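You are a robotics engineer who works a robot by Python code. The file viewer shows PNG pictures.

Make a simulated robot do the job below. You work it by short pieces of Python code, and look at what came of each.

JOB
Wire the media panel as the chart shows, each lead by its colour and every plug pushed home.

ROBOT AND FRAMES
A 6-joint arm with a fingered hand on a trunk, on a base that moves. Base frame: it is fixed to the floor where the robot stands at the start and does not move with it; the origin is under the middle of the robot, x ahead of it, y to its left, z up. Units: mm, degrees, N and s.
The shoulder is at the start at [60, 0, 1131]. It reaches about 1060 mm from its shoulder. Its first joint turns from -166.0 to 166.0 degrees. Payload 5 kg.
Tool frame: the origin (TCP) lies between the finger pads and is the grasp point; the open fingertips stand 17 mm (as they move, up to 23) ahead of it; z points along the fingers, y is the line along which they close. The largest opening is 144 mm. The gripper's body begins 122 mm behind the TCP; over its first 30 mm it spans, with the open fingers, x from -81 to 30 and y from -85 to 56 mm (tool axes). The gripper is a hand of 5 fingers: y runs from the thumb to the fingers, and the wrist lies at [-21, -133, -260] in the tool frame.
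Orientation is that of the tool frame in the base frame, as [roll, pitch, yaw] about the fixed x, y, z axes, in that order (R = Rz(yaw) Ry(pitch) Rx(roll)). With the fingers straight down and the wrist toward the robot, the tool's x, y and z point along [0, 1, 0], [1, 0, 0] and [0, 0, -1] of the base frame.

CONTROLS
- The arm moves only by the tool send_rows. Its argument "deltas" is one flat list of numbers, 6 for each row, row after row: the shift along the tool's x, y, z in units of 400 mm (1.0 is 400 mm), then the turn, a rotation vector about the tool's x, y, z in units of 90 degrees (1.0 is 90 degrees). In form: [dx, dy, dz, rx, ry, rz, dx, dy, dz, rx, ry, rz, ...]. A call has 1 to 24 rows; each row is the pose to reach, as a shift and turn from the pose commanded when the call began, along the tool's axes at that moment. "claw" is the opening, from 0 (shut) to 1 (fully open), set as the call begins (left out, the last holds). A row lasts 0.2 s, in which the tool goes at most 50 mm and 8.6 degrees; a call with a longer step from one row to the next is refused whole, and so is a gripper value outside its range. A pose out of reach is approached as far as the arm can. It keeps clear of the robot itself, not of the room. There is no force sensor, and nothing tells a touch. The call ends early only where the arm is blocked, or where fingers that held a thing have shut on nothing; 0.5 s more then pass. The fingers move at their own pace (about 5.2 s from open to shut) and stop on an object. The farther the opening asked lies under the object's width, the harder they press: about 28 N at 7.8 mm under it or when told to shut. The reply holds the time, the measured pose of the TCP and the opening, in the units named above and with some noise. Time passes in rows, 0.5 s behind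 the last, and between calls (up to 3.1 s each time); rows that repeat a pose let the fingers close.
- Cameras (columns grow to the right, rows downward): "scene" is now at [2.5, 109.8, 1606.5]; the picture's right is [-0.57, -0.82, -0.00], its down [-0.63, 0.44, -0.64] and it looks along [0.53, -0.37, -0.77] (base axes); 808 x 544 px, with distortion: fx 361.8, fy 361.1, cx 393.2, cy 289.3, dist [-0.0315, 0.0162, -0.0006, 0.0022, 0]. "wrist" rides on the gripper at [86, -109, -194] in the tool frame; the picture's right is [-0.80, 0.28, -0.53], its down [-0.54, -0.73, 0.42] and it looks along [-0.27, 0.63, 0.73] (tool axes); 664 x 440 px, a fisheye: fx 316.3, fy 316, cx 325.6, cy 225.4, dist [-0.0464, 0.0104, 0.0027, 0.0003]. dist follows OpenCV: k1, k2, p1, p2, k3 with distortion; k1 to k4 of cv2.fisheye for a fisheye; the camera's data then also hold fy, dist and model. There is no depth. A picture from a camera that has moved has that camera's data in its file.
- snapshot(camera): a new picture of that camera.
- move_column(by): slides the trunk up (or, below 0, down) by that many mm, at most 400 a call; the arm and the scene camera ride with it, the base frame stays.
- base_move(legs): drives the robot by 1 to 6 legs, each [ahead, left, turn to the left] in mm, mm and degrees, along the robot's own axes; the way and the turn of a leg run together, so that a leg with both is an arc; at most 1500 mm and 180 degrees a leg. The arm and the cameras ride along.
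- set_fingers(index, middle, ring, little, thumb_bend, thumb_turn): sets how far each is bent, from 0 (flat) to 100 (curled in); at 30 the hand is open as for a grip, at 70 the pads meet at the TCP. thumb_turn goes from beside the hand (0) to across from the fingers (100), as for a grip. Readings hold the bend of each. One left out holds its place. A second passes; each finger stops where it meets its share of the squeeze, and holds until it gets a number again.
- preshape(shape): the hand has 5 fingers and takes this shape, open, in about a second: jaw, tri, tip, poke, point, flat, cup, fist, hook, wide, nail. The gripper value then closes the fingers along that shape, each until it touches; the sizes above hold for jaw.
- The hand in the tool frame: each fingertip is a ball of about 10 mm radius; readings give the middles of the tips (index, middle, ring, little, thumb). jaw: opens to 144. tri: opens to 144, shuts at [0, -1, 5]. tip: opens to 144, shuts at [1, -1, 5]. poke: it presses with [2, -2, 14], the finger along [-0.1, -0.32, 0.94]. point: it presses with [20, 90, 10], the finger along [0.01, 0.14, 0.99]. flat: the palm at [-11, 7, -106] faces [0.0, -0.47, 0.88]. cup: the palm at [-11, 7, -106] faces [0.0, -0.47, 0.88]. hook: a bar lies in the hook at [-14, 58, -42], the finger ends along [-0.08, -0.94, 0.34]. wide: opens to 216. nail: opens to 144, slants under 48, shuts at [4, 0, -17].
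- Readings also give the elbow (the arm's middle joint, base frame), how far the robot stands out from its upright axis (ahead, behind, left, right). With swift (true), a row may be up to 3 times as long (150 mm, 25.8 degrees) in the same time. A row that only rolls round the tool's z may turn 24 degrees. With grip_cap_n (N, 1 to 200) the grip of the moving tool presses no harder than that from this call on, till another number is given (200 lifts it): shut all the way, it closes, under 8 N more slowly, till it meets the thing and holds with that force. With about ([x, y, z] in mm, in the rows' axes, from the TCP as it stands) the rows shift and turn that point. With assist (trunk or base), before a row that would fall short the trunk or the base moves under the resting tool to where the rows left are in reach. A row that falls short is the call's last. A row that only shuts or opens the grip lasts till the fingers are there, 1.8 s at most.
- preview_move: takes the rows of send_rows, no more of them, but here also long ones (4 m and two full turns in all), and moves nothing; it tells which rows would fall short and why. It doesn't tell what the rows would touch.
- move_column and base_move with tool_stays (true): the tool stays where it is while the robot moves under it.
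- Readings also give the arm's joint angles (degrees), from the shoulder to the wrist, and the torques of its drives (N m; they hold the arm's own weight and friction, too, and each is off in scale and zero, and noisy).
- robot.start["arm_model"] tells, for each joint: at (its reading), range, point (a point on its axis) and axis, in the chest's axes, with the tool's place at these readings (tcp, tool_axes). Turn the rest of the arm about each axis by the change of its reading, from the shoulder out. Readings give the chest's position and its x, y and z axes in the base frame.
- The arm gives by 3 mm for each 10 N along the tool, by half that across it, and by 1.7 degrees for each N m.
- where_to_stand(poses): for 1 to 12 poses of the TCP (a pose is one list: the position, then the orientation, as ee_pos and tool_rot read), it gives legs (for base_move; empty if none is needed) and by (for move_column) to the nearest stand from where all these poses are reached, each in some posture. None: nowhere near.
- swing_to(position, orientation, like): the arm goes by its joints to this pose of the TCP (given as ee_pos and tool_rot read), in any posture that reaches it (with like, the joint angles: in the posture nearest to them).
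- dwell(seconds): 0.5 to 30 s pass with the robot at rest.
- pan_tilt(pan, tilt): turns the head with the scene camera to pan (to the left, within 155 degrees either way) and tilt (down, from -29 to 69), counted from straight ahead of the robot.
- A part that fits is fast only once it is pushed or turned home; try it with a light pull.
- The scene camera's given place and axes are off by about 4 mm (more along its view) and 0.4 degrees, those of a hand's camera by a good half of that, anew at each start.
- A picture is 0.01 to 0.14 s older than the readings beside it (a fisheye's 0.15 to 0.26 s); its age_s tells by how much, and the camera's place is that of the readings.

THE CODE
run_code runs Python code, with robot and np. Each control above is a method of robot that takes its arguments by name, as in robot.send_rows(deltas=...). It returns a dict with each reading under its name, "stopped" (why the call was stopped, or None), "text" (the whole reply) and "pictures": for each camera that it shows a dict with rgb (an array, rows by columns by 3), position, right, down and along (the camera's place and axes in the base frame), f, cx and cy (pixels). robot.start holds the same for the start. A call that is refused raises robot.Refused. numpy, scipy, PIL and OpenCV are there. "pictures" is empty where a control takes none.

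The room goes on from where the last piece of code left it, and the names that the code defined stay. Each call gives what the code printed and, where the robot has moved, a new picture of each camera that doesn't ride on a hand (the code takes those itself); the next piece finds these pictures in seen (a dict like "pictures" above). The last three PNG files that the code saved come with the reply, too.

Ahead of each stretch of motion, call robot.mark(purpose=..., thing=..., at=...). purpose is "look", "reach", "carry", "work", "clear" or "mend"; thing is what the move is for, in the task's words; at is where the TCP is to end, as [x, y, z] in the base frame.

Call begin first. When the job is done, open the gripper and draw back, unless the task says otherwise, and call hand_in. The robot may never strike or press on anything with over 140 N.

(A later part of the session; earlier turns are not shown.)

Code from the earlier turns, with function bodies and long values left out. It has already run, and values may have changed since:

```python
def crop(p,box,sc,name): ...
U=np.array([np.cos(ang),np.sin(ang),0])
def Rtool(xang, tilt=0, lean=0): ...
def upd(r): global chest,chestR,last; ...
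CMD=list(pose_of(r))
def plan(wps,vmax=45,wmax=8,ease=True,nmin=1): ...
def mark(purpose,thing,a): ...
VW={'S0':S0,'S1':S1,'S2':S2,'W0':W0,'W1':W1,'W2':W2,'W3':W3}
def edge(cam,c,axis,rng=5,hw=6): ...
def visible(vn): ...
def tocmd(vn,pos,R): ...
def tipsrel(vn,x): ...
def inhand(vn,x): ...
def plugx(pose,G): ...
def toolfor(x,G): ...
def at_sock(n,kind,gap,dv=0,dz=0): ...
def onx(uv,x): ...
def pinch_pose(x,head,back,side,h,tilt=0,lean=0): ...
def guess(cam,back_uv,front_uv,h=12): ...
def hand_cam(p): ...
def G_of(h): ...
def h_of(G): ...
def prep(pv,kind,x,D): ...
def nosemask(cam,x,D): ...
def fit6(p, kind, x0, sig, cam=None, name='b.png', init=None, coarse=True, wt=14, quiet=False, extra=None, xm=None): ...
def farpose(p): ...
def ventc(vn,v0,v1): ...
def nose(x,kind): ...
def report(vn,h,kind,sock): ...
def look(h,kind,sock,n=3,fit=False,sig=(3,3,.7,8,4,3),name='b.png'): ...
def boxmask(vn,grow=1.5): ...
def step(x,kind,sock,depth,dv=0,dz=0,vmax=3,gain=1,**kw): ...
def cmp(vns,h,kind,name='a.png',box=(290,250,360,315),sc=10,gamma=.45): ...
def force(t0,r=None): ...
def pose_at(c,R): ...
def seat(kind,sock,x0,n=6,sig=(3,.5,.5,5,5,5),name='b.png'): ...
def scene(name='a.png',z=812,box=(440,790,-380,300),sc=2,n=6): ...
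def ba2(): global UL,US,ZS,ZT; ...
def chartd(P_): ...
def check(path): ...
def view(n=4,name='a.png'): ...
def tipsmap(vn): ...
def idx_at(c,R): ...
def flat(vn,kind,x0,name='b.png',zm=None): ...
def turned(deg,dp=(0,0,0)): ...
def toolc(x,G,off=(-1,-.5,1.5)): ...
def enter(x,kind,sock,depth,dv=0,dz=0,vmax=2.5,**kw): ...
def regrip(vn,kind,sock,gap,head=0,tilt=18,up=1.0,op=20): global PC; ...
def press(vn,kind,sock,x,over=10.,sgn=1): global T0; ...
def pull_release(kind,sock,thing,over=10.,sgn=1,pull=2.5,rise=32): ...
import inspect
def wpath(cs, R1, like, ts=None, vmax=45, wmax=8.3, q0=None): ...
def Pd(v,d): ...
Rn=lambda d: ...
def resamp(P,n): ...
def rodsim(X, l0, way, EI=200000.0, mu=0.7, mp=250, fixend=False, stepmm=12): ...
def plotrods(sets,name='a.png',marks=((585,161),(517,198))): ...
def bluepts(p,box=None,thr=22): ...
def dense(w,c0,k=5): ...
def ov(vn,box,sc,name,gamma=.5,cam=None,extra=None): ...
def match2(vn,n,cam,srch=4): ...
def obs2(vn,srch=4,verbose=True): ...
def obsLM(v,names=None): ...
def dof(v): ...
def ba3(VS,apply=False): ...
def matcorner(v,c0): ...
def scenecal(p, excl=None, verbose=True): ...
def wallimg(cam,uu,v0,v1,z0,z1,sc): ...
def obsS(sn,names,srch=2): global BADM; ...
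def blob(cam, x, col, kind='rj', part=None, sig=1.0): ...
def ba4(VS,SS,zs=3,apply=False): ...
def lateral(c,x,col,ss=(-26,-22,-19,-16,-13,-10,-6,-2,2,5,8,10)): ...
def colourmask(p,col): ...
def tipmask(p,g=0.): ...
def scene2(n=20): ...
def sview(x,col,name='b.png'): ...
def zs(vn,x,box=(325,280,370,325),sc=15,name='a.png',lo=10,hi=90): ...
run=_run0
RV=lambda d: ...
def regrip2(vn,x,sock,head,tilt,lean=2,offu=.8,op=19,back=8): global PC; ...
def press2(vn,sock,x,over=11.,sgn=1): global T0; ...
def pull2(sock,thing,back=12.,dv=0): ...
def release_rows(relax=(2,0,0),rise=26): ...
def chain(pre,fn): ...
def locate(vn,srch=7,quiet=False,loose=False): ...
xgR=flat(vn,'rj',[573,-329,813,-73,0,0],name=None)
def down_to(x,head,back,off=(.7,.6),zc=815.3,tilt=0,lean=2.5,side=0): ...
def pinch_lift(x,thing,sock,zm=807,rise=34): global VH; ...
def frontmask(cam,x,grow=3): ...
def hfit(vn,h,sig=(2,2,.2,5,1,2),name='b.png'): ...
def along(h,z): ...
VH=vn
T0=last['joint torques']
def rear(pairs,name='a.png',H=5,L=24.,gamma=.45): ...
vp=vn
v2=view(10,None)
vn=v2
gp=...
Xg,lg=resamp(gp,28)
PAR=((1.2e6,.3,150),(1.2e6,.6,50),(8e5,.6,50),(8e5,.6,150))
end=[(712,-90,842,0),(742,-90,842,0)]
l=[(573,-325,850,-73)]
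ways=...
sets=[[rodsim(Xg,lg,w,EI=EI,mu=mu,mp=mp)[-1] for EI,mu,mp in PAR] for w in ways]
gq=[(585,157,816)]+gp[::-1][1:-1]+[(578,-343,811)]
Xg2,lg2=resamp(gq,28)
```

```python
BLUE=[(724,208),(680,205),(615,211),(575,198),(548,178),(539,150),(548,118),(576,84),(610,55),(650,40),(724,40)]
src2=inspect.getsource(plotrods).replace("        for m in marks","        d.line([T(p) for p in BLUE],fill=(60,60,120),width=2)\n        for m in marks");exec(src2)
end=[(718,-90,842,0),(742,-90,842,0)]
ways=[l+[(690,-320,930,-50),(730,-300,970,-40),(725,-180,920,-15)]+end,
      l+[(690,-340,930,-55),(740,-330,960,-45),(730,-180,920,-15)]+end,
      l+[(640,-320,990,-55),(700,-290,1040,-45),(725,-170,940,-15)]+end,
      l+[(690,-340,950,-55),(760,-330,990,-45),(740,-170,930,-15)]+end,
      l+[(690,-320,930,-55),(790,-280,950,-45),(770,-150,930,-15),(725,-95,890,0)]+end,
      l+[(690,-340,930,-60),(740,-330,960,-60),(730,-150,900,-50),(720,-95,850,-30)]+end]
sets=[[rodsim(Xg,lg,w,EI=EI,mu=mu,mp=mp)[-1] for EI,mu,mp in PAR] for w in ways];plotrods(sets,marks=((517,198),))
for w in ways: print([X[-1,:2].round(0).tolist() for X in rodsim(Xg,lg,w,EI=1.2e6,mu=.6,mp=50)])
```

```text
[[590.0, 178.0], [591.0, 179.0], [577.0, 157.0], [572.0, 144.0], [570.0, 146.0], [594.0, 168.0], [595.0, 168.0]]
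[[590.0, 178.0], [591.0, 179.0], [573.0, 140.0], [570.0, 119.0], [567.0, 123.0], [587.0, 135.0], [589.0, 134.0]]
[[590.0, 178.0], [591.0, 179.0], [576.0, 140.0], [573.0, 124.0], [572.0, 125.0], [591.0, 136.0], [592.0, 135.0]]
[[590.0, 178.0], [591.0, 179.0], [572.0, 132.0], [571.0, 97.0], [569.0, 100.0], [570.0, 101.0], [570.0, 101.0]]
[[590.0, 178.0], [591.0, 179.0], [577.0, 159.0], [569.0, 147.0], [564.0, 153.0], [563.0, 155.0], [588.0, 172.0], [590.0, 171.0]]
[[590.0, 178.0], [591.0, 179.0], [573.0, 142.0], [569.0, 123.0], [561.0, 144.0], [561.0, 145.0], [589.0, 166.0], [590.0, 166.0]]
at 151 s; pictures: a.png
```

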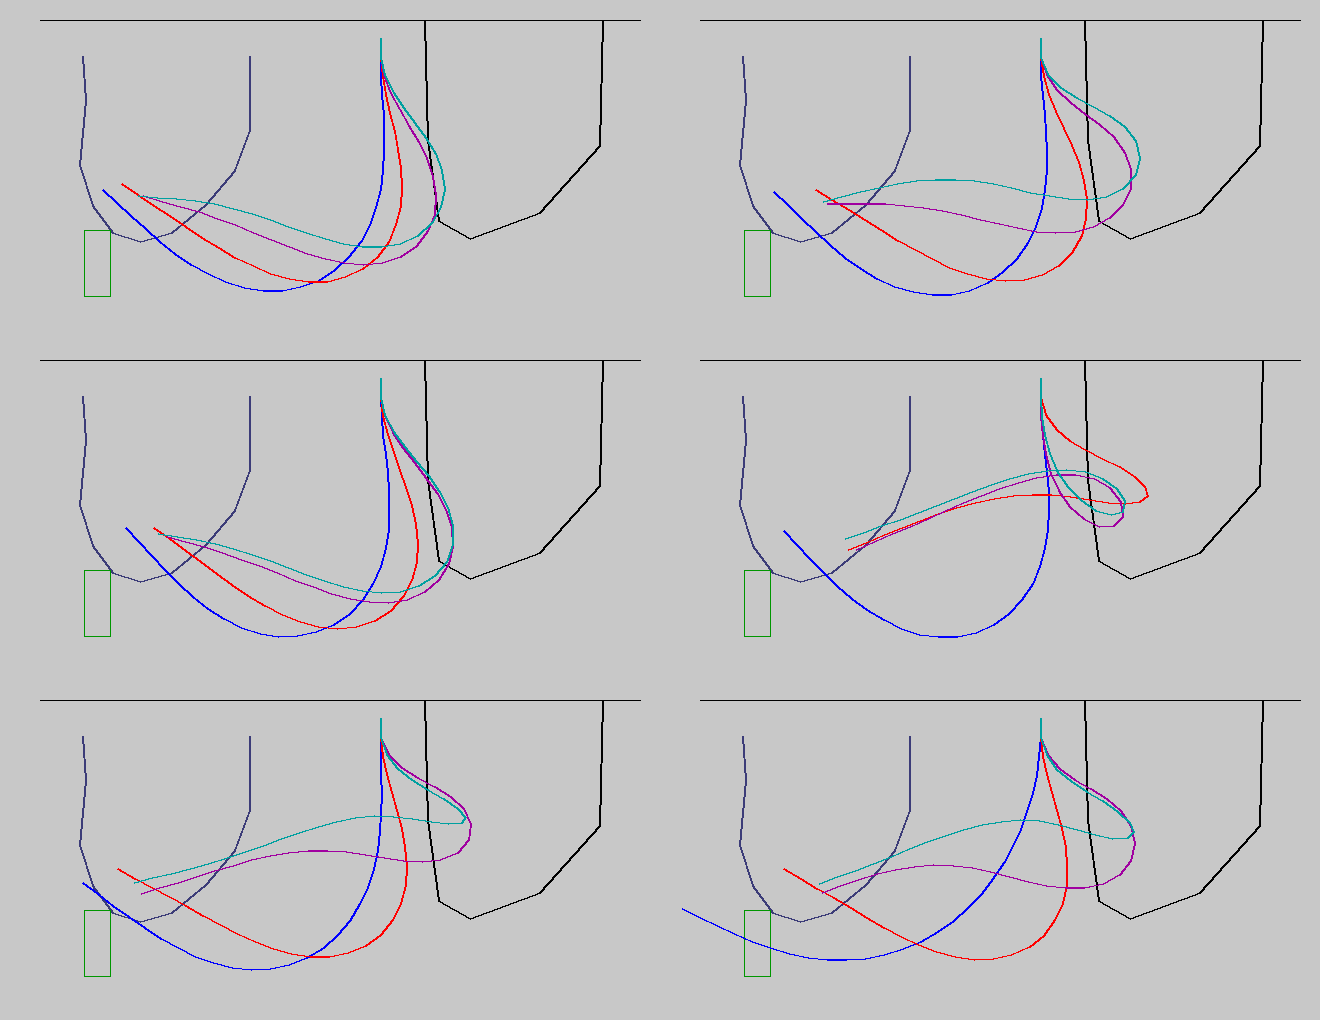

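```python
PC=np.array([3.6,-.5,-17.2]);HIDDEN={'s12V','sFEED','sIN'}
pre=release_rows((2.5,0,0))
path=pre+chain(pre,lambda:plan([pose_at((695,10,885),Rtool(-8,8,2)),pose_at((610,-240,880),Rtool(-58,1,2.5)),pose_at((570.5,-323,846),Rtool(-73.5,0,2.5))],vmax=42))
if check(path)<1:
    mark('clear','blue lead, right plug',path[6][0]);r=run(path[:7],claw=23/144)
    mark('reach','green lead, right plug',path[-1][0]-[0,0,30])
    if not r['stopped']: run(path[7:],hold=2)
    vn=view(6,'a.png');x=flat(vn,'rj',xgR,zm=806.7);c=scene('c.png')
```

```text
rows 17 end q [ 22.  48.   0.  85. -53.  96. 123.] err 0.0 max dq 5.0 min |q6| 67 chart clearance arm/cam/hand [ 58.  99. 172.]
t 153.3 uvz [695.   10.5 863.9] err [ 1.5  1.9 -3.6] rot err [-0.21 -0.19  0.19] grip 23.8 tips [3.8, 22.2, -15.6] [2.5, -22.9, -18.0]
   q [-19.4, 37.8, 0.0, 98.8, -64.1, 76.3, 124.9] tq [-1.09, -29.27, -0.03, -13.44, -1.82, 1.1, -0.12]
t 156.3 uvz [ 569.9 -317.8  828.5] err [ 1.6  2.1 -0.3] rot err [-0.22  0.04  0.2 ] grip 23.8 tips [3.8, 22.2, -15.6] [2.5, -22.9, -18.0]
   q [21.8, 48.3, 0.0, 84.9, -52.9, 96.2, 123.7] tq [-1.11, -32.88, 0.28, -12.41, -1.29, 1.31, -0.06]
W84 cam-implied TCP - cmd [3.2 1.7 0.4] rot [-0.05 -0.18  0.5 ]
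W84 no map features
fit [ 569.86 -329.84  811.7   -74.68    0.      0.  ] sd [0.14 0.07 0.46] rms 2.65
tips in plug frame [[-6.3, -17.9, 33.4], [-8.7, 27.2, 33.8]]
at 156 s; pictures: scene, a.png, b.png, c.png
```

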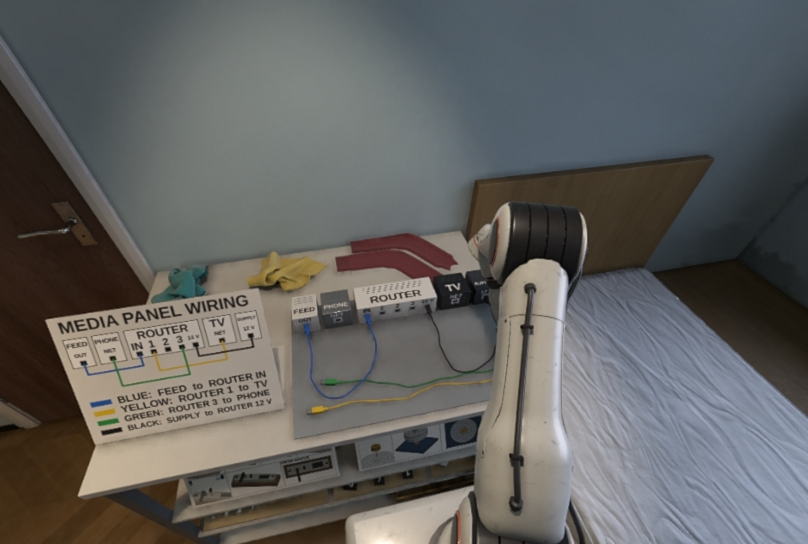

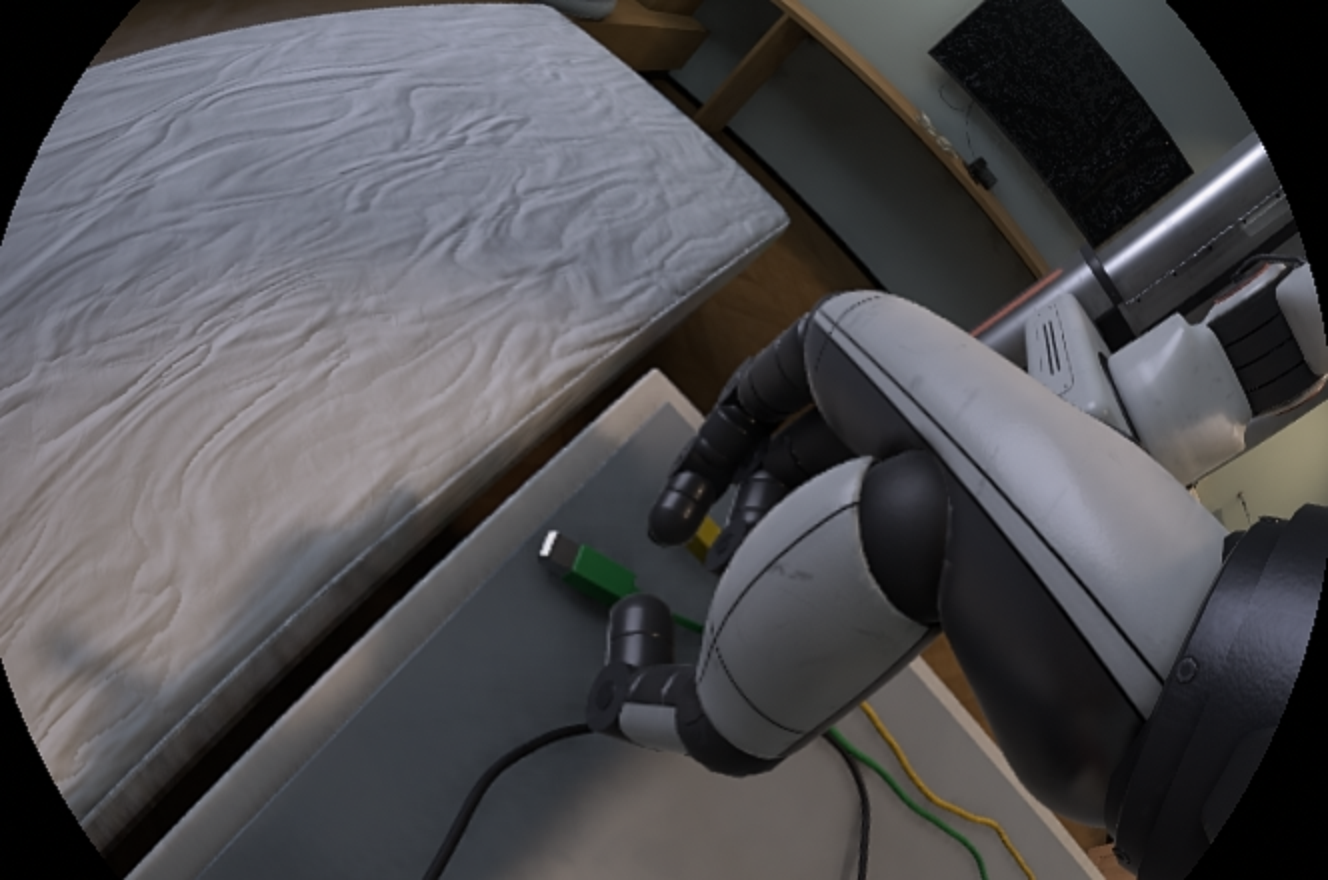

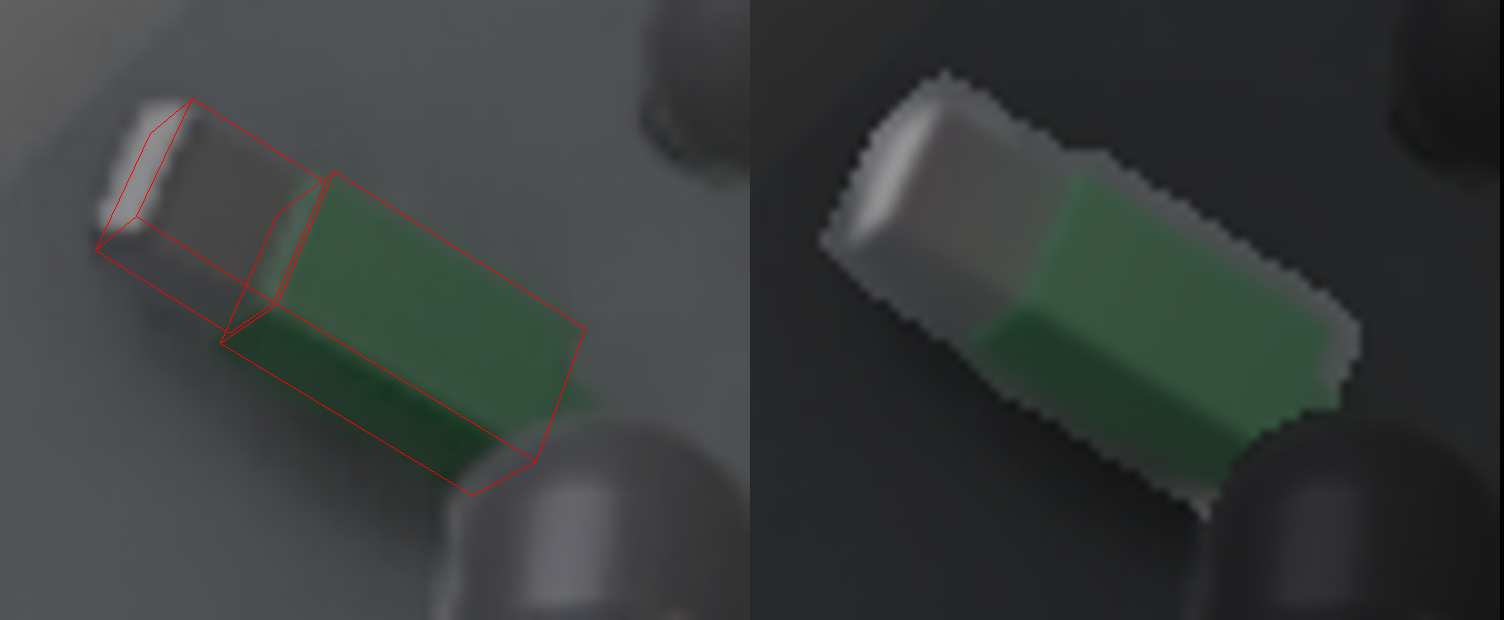

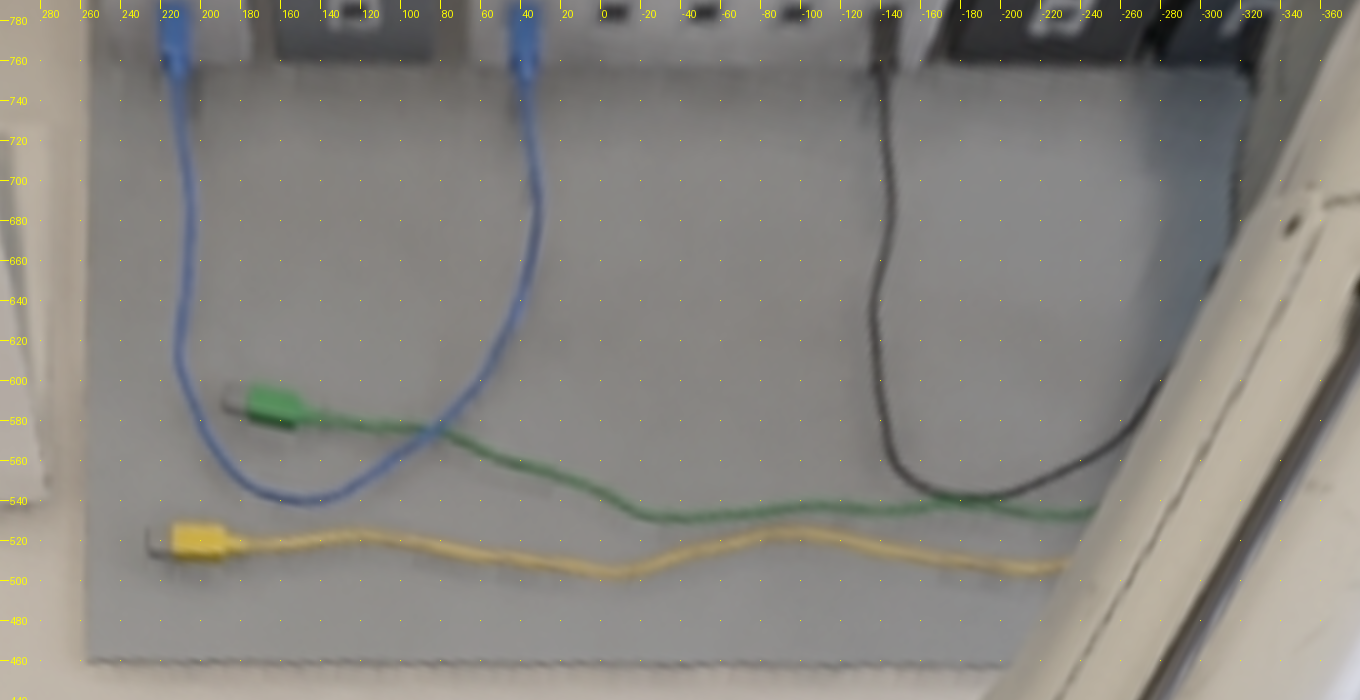

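```python
T0=last['joint torques']
run(down_to(x,x[3]-1,5.5,off=(1.9,.8),zc=815.0),hold=1);print('F',force(T0))
vn=view(6,'a.png');x=flat(vn,'rj',x,zm=806.7)
```

```text
t 157.4 uvz [ 567.2 -320.6  800.1] err [2.8 1.5 2.3] rot err [-0.12  0.07 -0.02] grip 24.1 tips [3.8, 22.2, -15.6] [2.5, -22.9, -18.0]
   q [22.6, 51.8, 0.0, 83.6, -51.4, 94.4, 126.4] tq [-0.62, -31.08, 0.26, -11.23, -0.95, 1.07, -0.09]
F [-0.63 -0.23 -4.03]
W85 cam-implied TCP - cmd [3.3 2.4 1. ] rot [-0.14 -0.06  0.27]
W85 no map features
fit [ 572.29 -330.39  811.7   -73.52    0.      0.  ] sd [0.11 0.06 0.36] rms 2.94
tips in plug frame [[-6.7, -23.5, 5.0], [-6.4, 21.7, 5.3]]
at 157 s; pictures: scene, a.png, b.png
```

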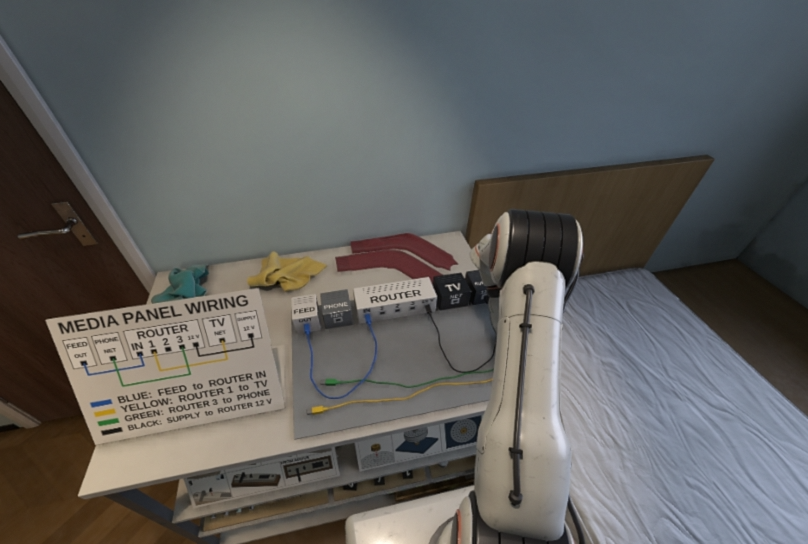

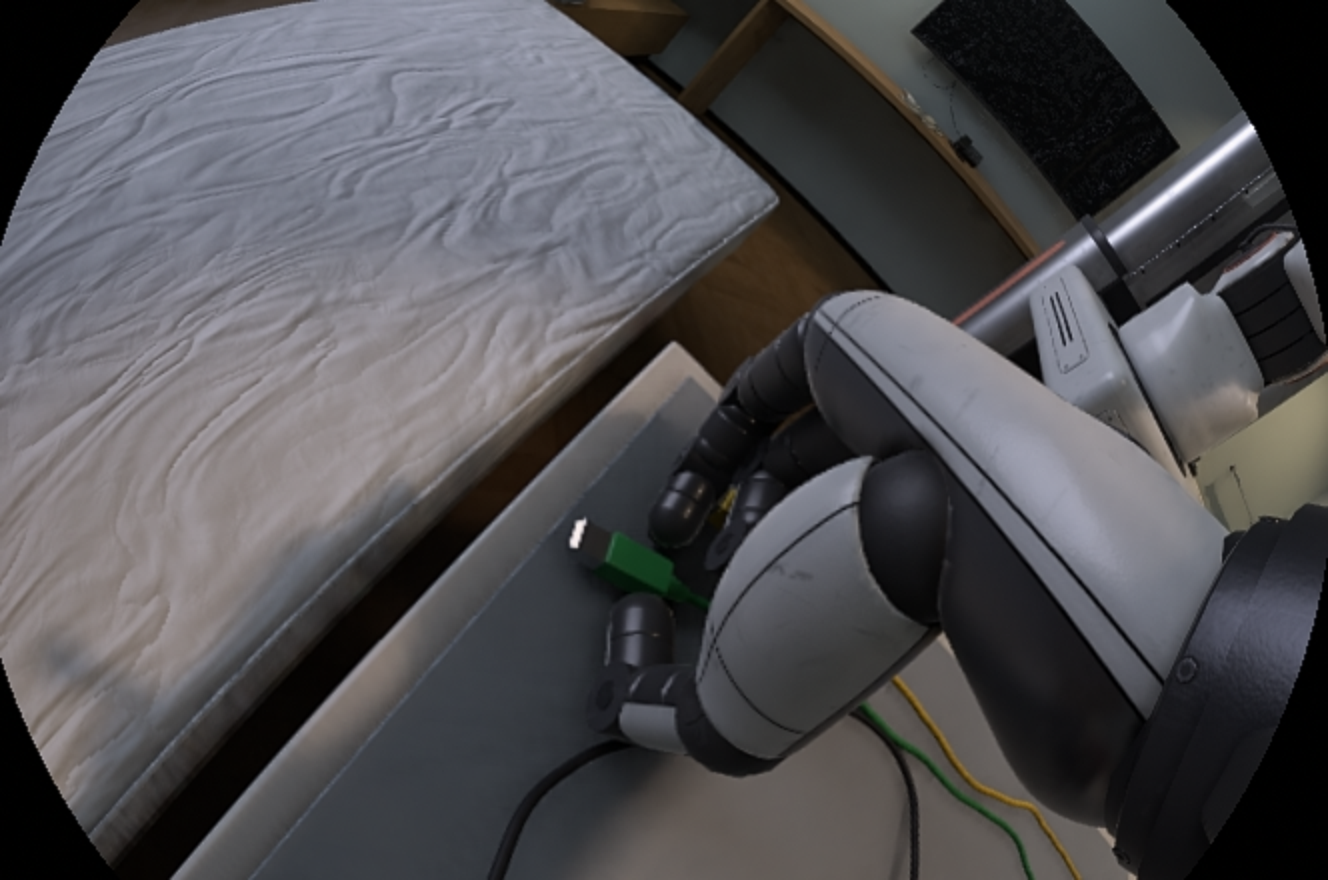

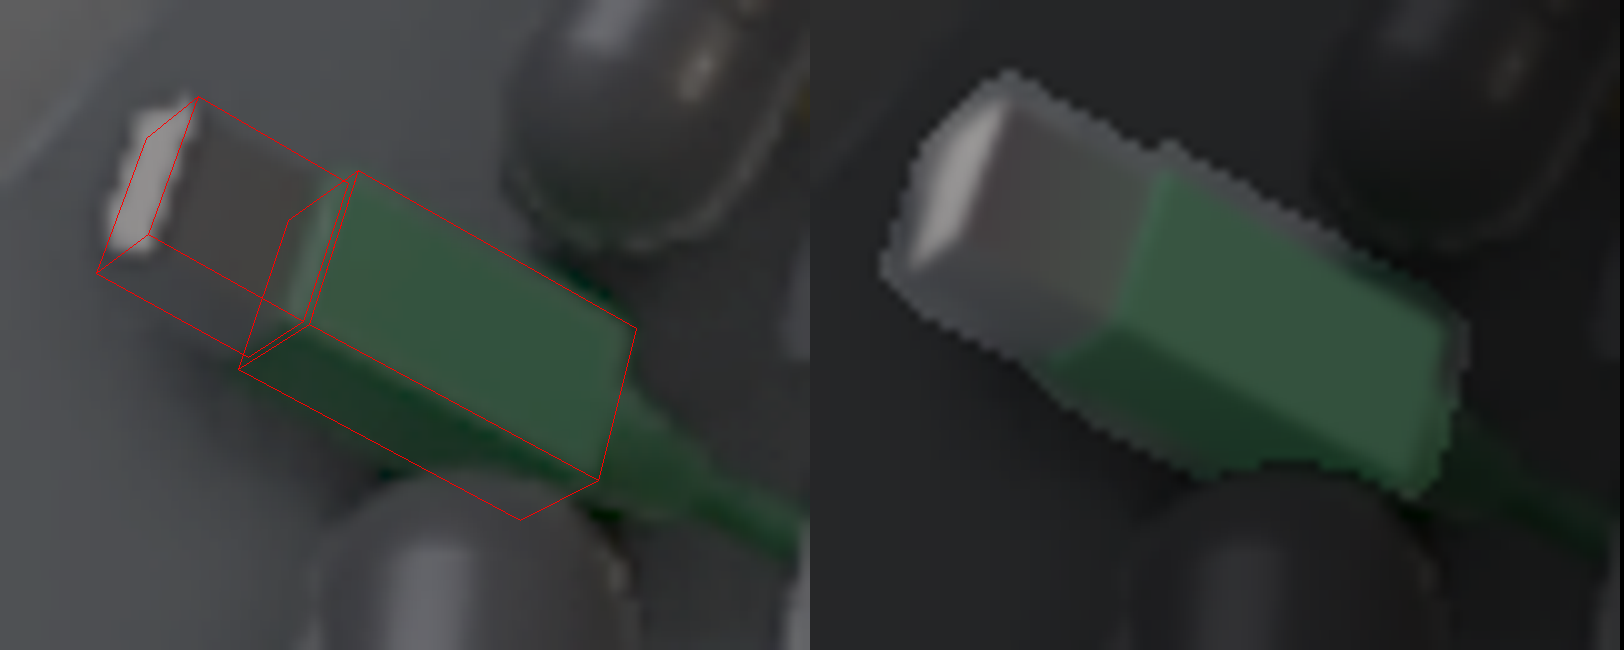

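```python
def pinch_lift(x,thing,sock,zm=806.8,rise=34,dz=0,hz=None,A=True):
    global VH
    run([(CMD[0]+[0,0,dz],CMD[1])],claw=0,grip_cap_n=5,hold=2);print('F',force(T0))
    v0=view(8,None);x=flat(v0,'rj',x,zm=zm,name=None);h0=h_of(inhand(v0,x));print('h0',h0)
    if hz: h0=along(h0,hz)
    h0=hfit(v0,h0,(2,2,.02,5,.1,.1),None)
    mark('carry',thing,toolc(at_sock(sock,'rj',0),G_of(h0))[0])
    run([(CMD[0]+[0,0,z],CMD[1]) for z in(6,14,22,30,rise)])
    vn=view(8,'a.png');h=hfit(vn,h0-[0,0,1,0,0,0],(2,2,.02,5,1,2));cmp([v0,vn],h,'rj',name='c.png',box=(280,245,355,310) if A else (290,250,365,315),sc=9);VH=vn;return vn,h0,h
vn,h0,h=pinch_lift(x,'green lead, right plug to ROUTER 3','3',dz=-.8,hz=14.)
```

```text
t 159.3 uvz [ 566.6 -320.2  799.3] err [2.2 2.  2.3] rot err [-0.29 -0.07  0.08] grip 11.1 tips [4.5, 13.6, -17.0] [3.1, -16.1, -19.1]
   q [22.5, 51.9, 0.0, 83.5, -51.4, 94.3, 126.6] tq [-0.81, -29.98, 0.24, -10.67, -0.82, 0.94, -0.18]
F [-0.61 -0.04 -6.13]
W86 cam-implied TCP - cmd [3.9 2.3 1.2] rot [-0.18 -0.16  0.24]
W86 no map features
fit [ 571.25 -329.76  811.8   -72.64    0.      0.  ] sd [0.17 0.07 0.56] rms 3.3
tips in plug frame [[-5.7, -14.4, 5.1], [-5.6, 15.4, 5.9]]
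h0 [ 9.42  1.31 12.52  2.87 -0.17  2.51]
fit [10.95  2.58 14.    3.11 -0.17  2.51] sd [0.12 0.18 0.02 0.86 0.1  0.1 ] rms 1.78
t 160.6 uvz [ 566.7 -320.9  830.7] err [ 2.3  1.3 -0.3] rot err [-0.22  0.05  0.18] grip 10.1 tips [4.8, 14.7, -16.1] [2.8, -18.1, -17.3]
   q [22.6, 48.5, 0.0, 84.5, -52.5, 97.2, 124.2] tq [-0.79, -31.99, 0.24, -13.17, -1.36, 1.52, -0.14]
W87 cam-implied TCP - cmd [ 3.   2.1 -2.5] rot [-0.03 -0.07  0.28]
W87 no map features
fit [10.71  2.61 13.    3.36  0.05  3.6 ] sd [0.15 0.17 0.02 0.72 0.81 0.98] rms 2.13
at 161 s; pictures: scene, a.png, b.png, c.png
```

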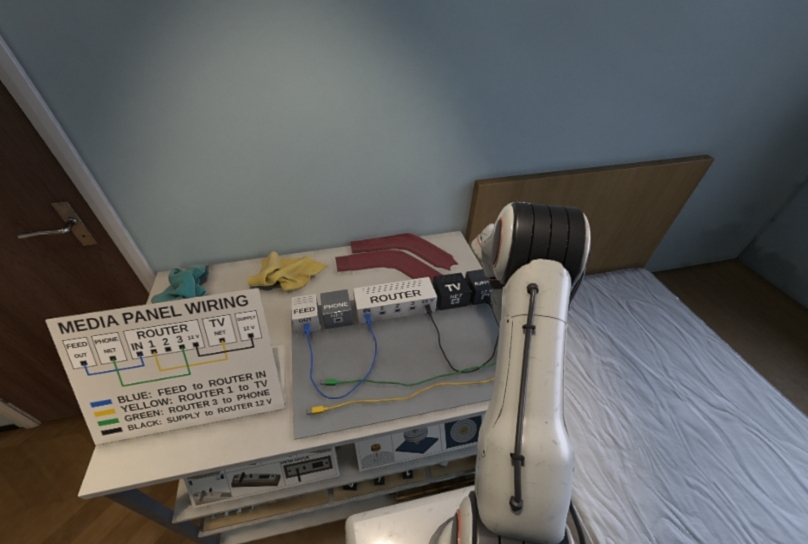

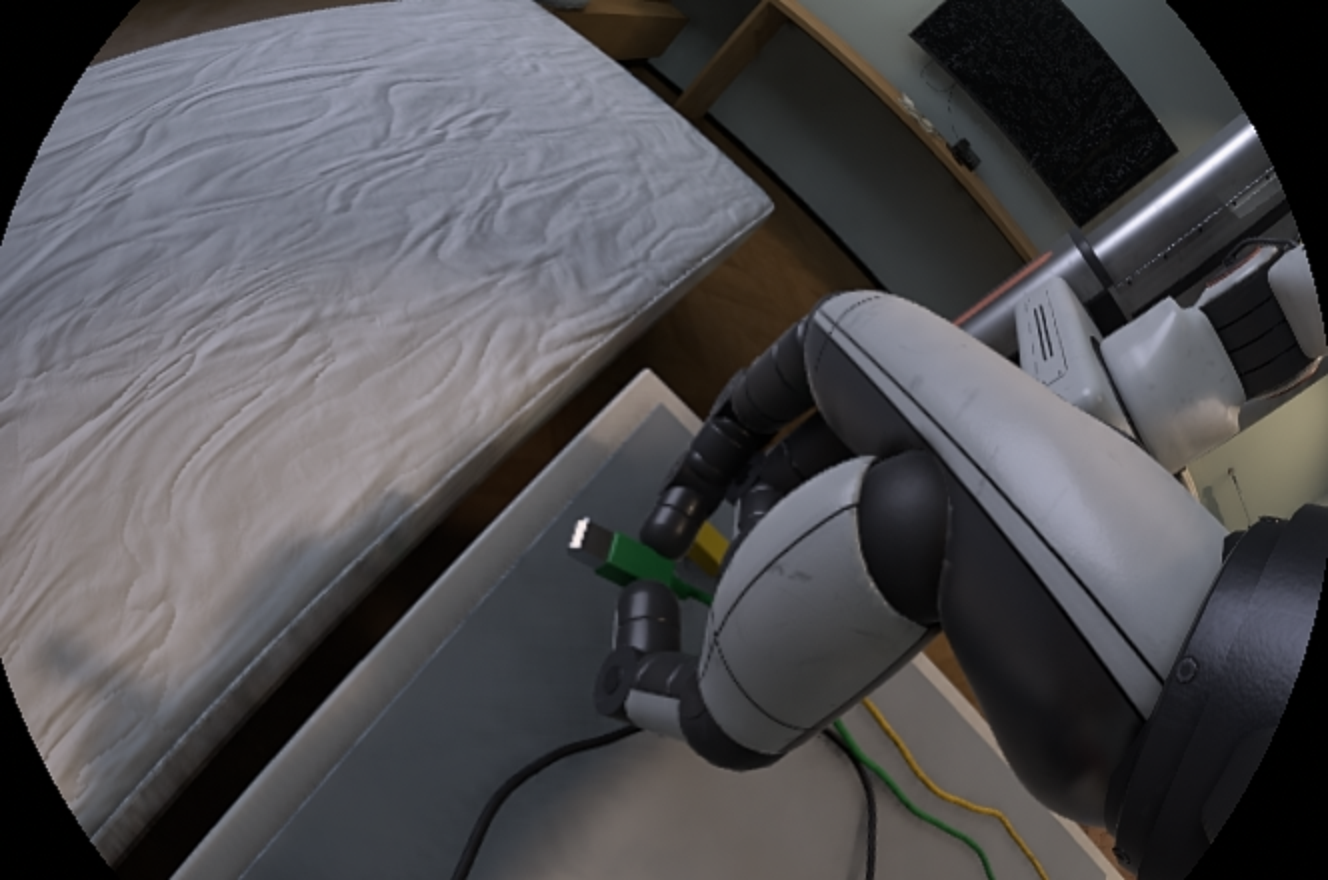

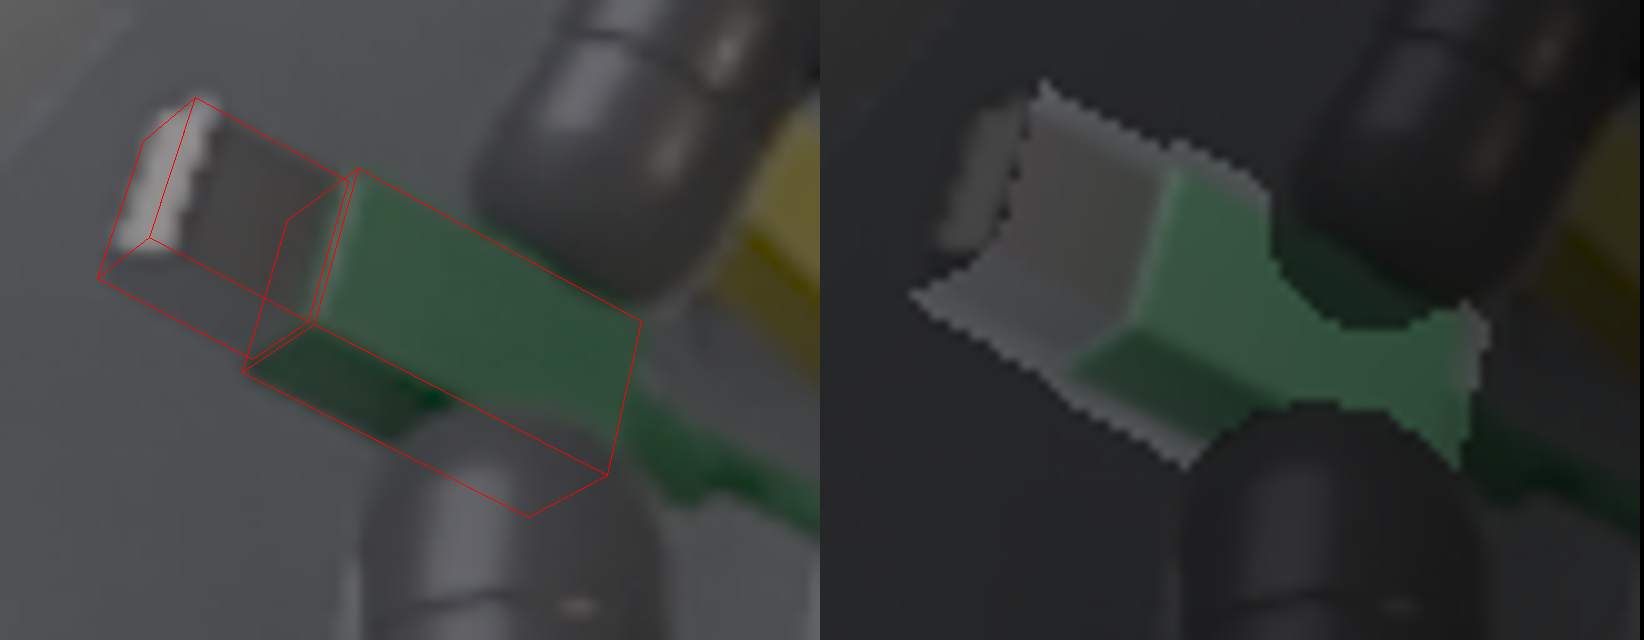

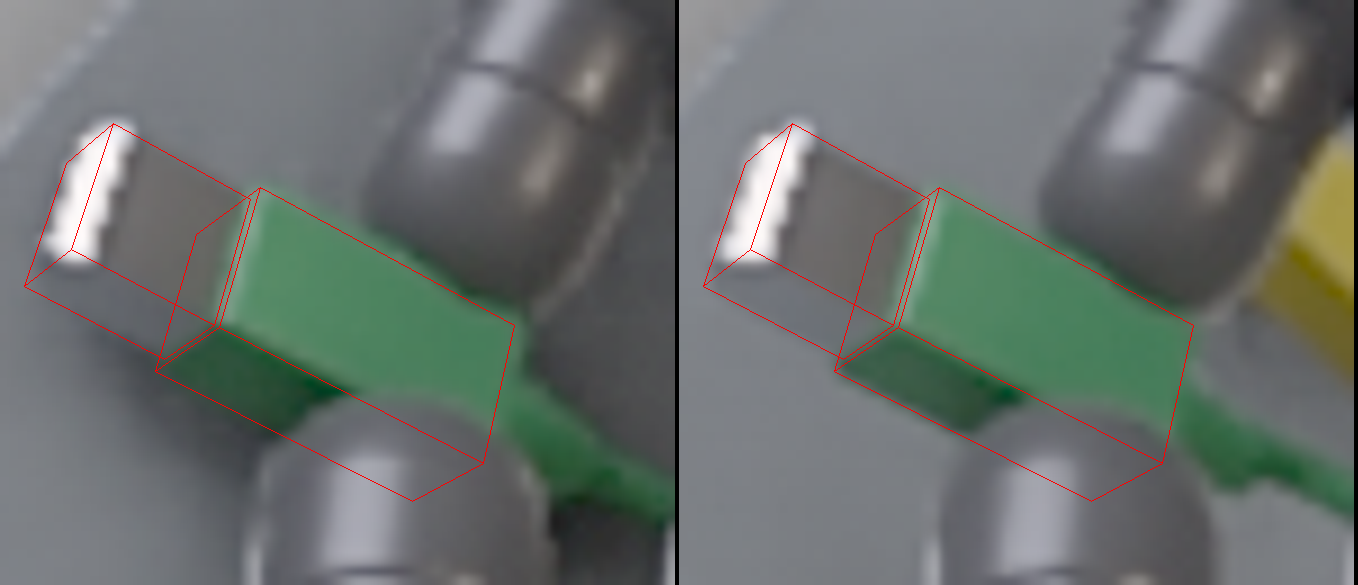

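```python
h=along(h,12.7);h[4]=-.5
tp=toolc(at_sock('3','rj',14),G_of(h),off=(-.5,0,2))
path=plan([pose_at((605,-324,885),Rtool(-69,0,3)),pose_at((685,-310,918),Rtool(-54,0,3)),pose_at((712,-215,925),Rtool(-29,0,3)),pose_at((712,-115,885),Rtool(-9,0,3)),tp],vmax=38)
if check(path)<1:
    run(path,claw=0,grip_cap_n=12,hold=3)
    vn,_,x=look(h,'rj','3',n=10);h1=hfit(vn,h,(2,2,.02,5,1,1.5),None);x=report(vn,h1,'rj','3');crop(VW[vn],(0,0,664,440),2,'a.png');cmp([VH,vn],h1,'rj',name='b.png',box=(280,245,355,310),sc=9);c=scene('c.png')
```

```text
rows 13 end q [ -8.  43.   0.  96. -67.  71. 113.] err 0.0 max dq 6.4 min |q6| 71 chart clearance arm/cam/hand [175. 224. 302.]
t 164.6 uvz [711.2 -89.4 827.9] err [ 1.4  3.7 -0.9] rot err [-0.25 -0.18  0.12] grip 7.8 tips [4.2, 12.6, -15.6] [3.1, -16.8, -17.6]
   q [-8.7, 43.1, 0.0, 95.5, -67.0, 71.6, 113.6] tq [-0.65, -32.07, 0.11, -12.78, -1.82, 0.91, -0.04]
W88 cam-implied TCP - cmd [ 2.6  1.9 -0.8] rot [-0.14 -0.06  0.34]
W88  map pos [710.32 -90.27 828.21] -cmd [ 0.55  2.85 -0.62] -read [-0.83 -0.88  0.31  0.1   0.13  0.54] sd [0.17 0.08 0.33] n 15 med 0.07 ['rB']
  nose: depth -13.99 dv 3.29 dz 1.40 ang [ 0.66  0.05 -0.15]
fit [10.53  2.73 12.7   2.17 -0.83  4.14] sd [0.15 0.2  0.02 1.04 0.78 1.27] rms 1.51
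  nose: depth -14.02 dv 3.07 dz 1.27 ang [-0.55 -0.21  0.41]
at 165 s; pictures: scene, a.png, b.png, c.png
```

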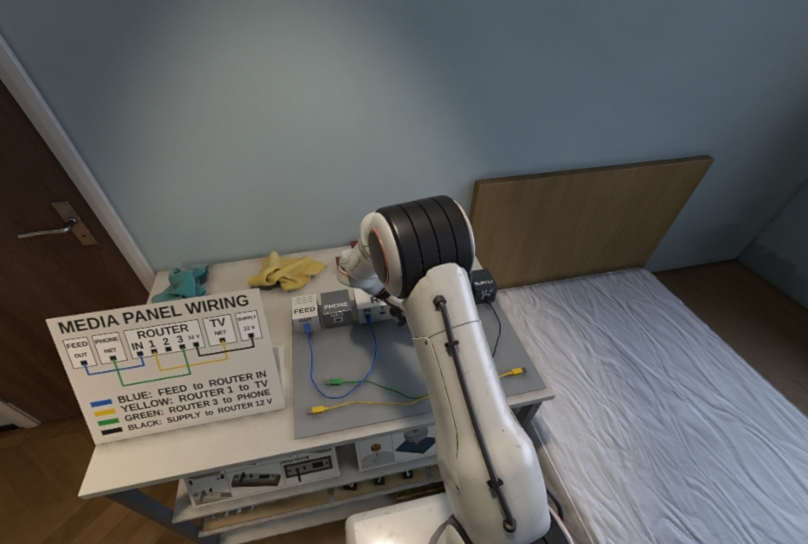

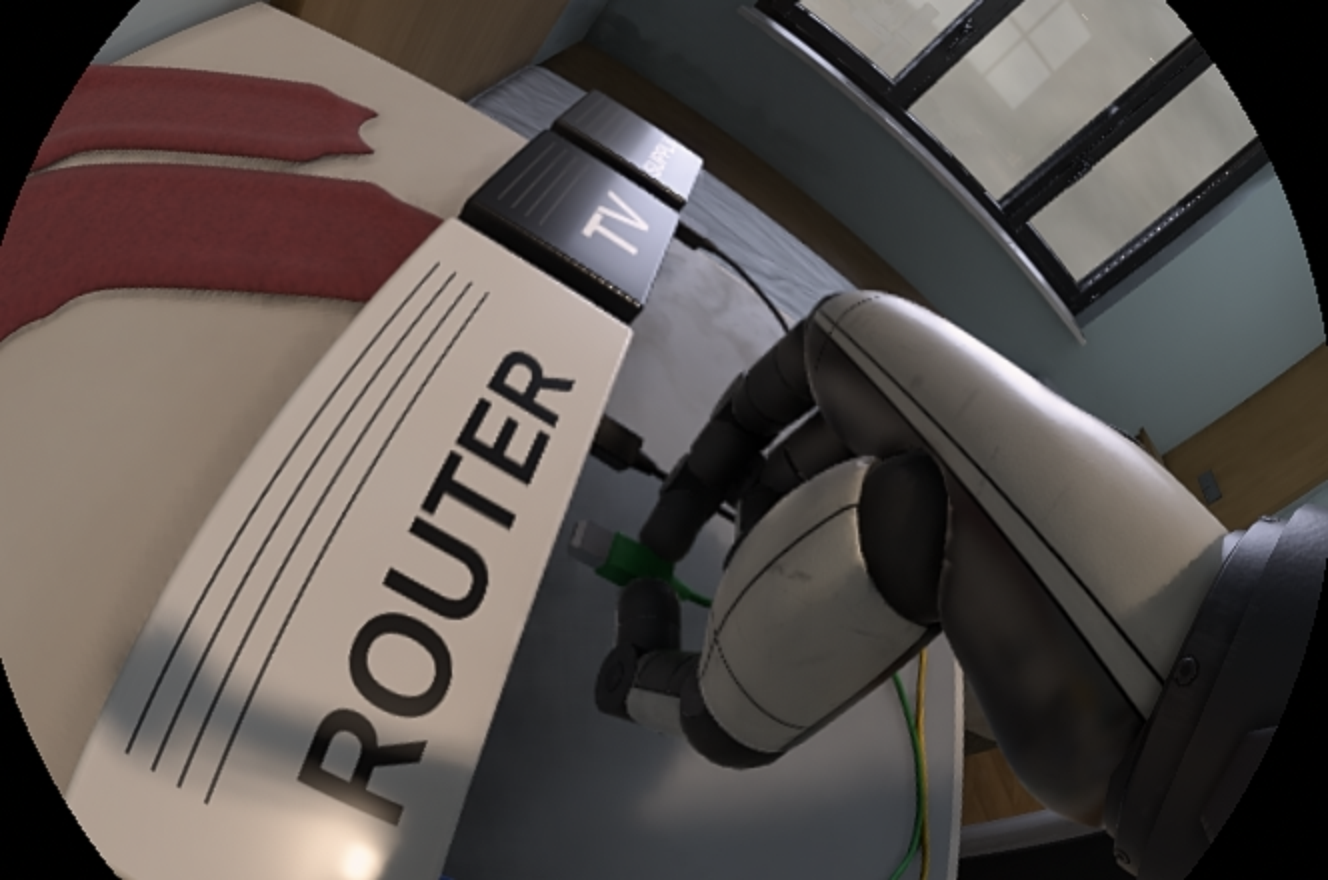

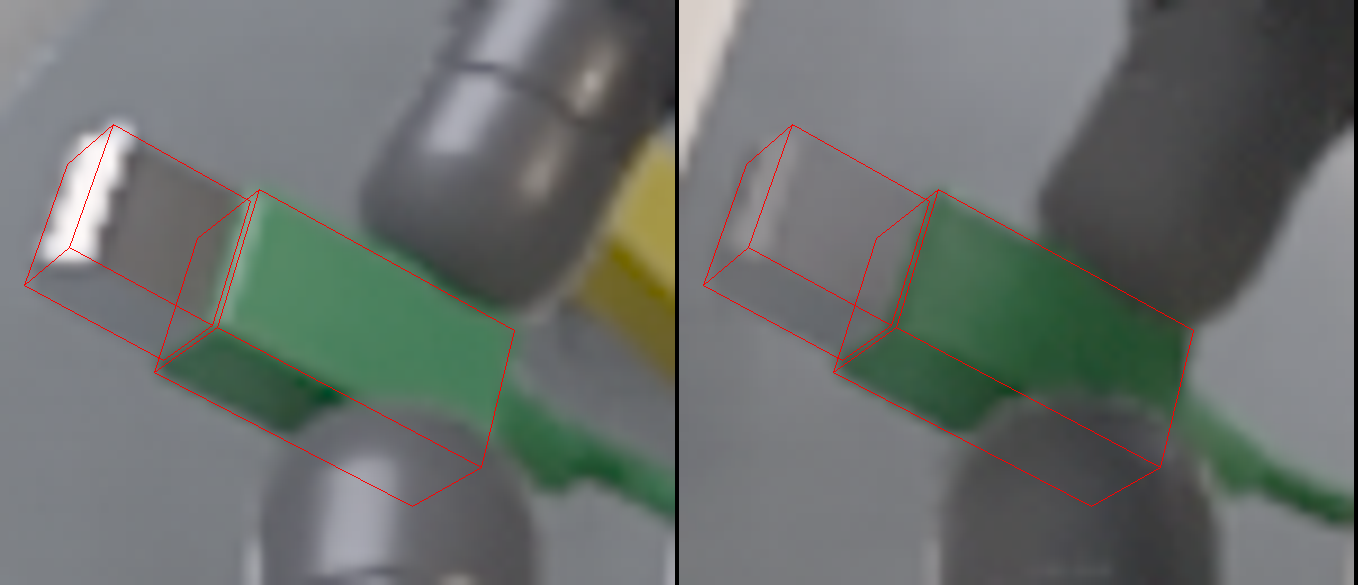

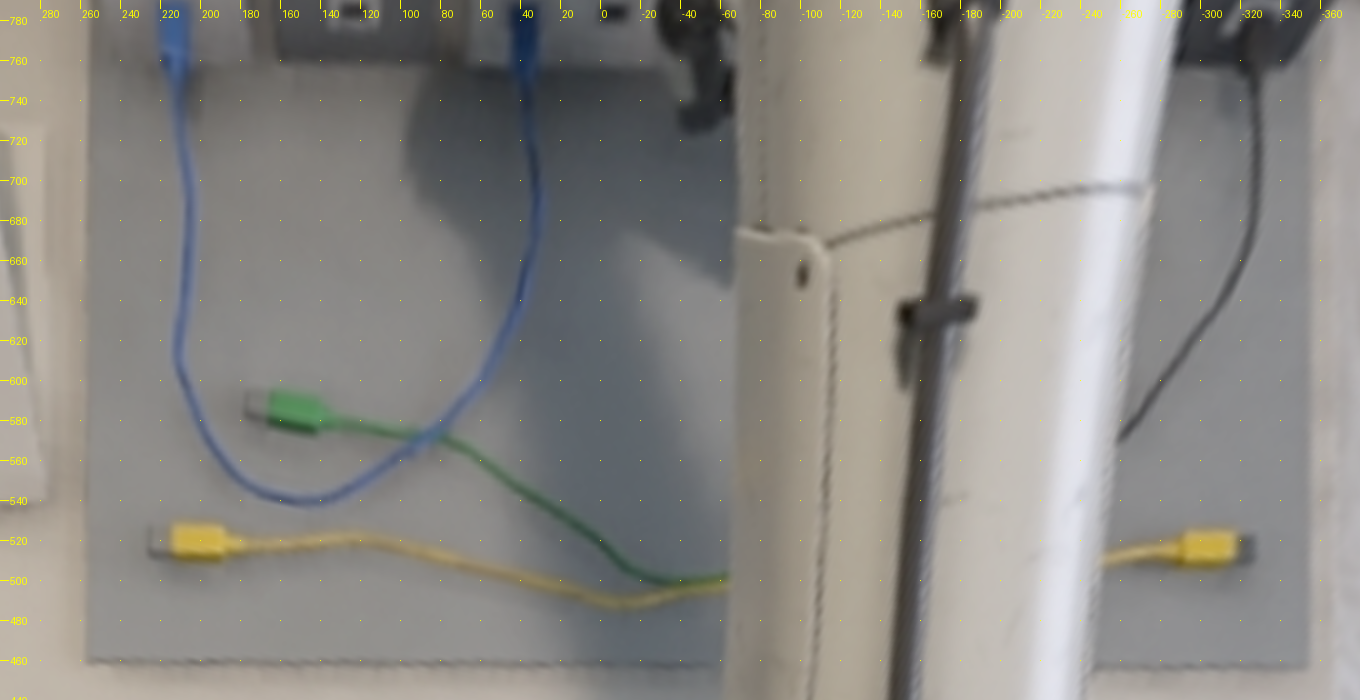

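```python
h=(h+2*h1)/3;VH=vn;x=report(vn,h,'rj','3')
step(x,'rj','3',-1.5,vmax=6,hold=2);T0=last['joint torques']
vn,_,x=look(h,'rj','3',n=8);cmp([VH,vn],h,'rj',name='b.png',box=(280,200,380,310),sc=7)
```

```text
nose: depth -14.01 dv 3.14 dz 1.32 ang [-0.15 -0.12  0.23]
step [12.51 -3.14 -1.32]
t 165.6 uvz [721.9 -93.8 828.4] err [-0.4  2.5  0.9] rot err [-0.24 -0.08  0.12] grip 7.8 tips [4.2, 12.6, -15.6] [3.1, -16.8, -17.6]
   q [-8.1, 44.6, 0.0, 93.0, -67.0, 72.1, 112.2] tq [-1.1, -32.89, -0.01, -13.21, -1.86, 0.9, 0.0]
W89 cam-implied TCP - cmd [ 0.7  3.1 -1.3] rot [-0.1   0.04  0.26]
W89  map pos [721.33 -95.05 826.67] -cmd [-0.95  1.22 -0.84] -read [-0.57 -1.24 -1.73  0.08  0.14  0.48] sd [0.21 0.08 0.32] n 14 med 0.05 ['rB']
  nose: depth -2.97 dv -1.67 dz -0.29 ang [-0.21 -0.23  0.21]
at 166 s; pictures: scene, b.png
```

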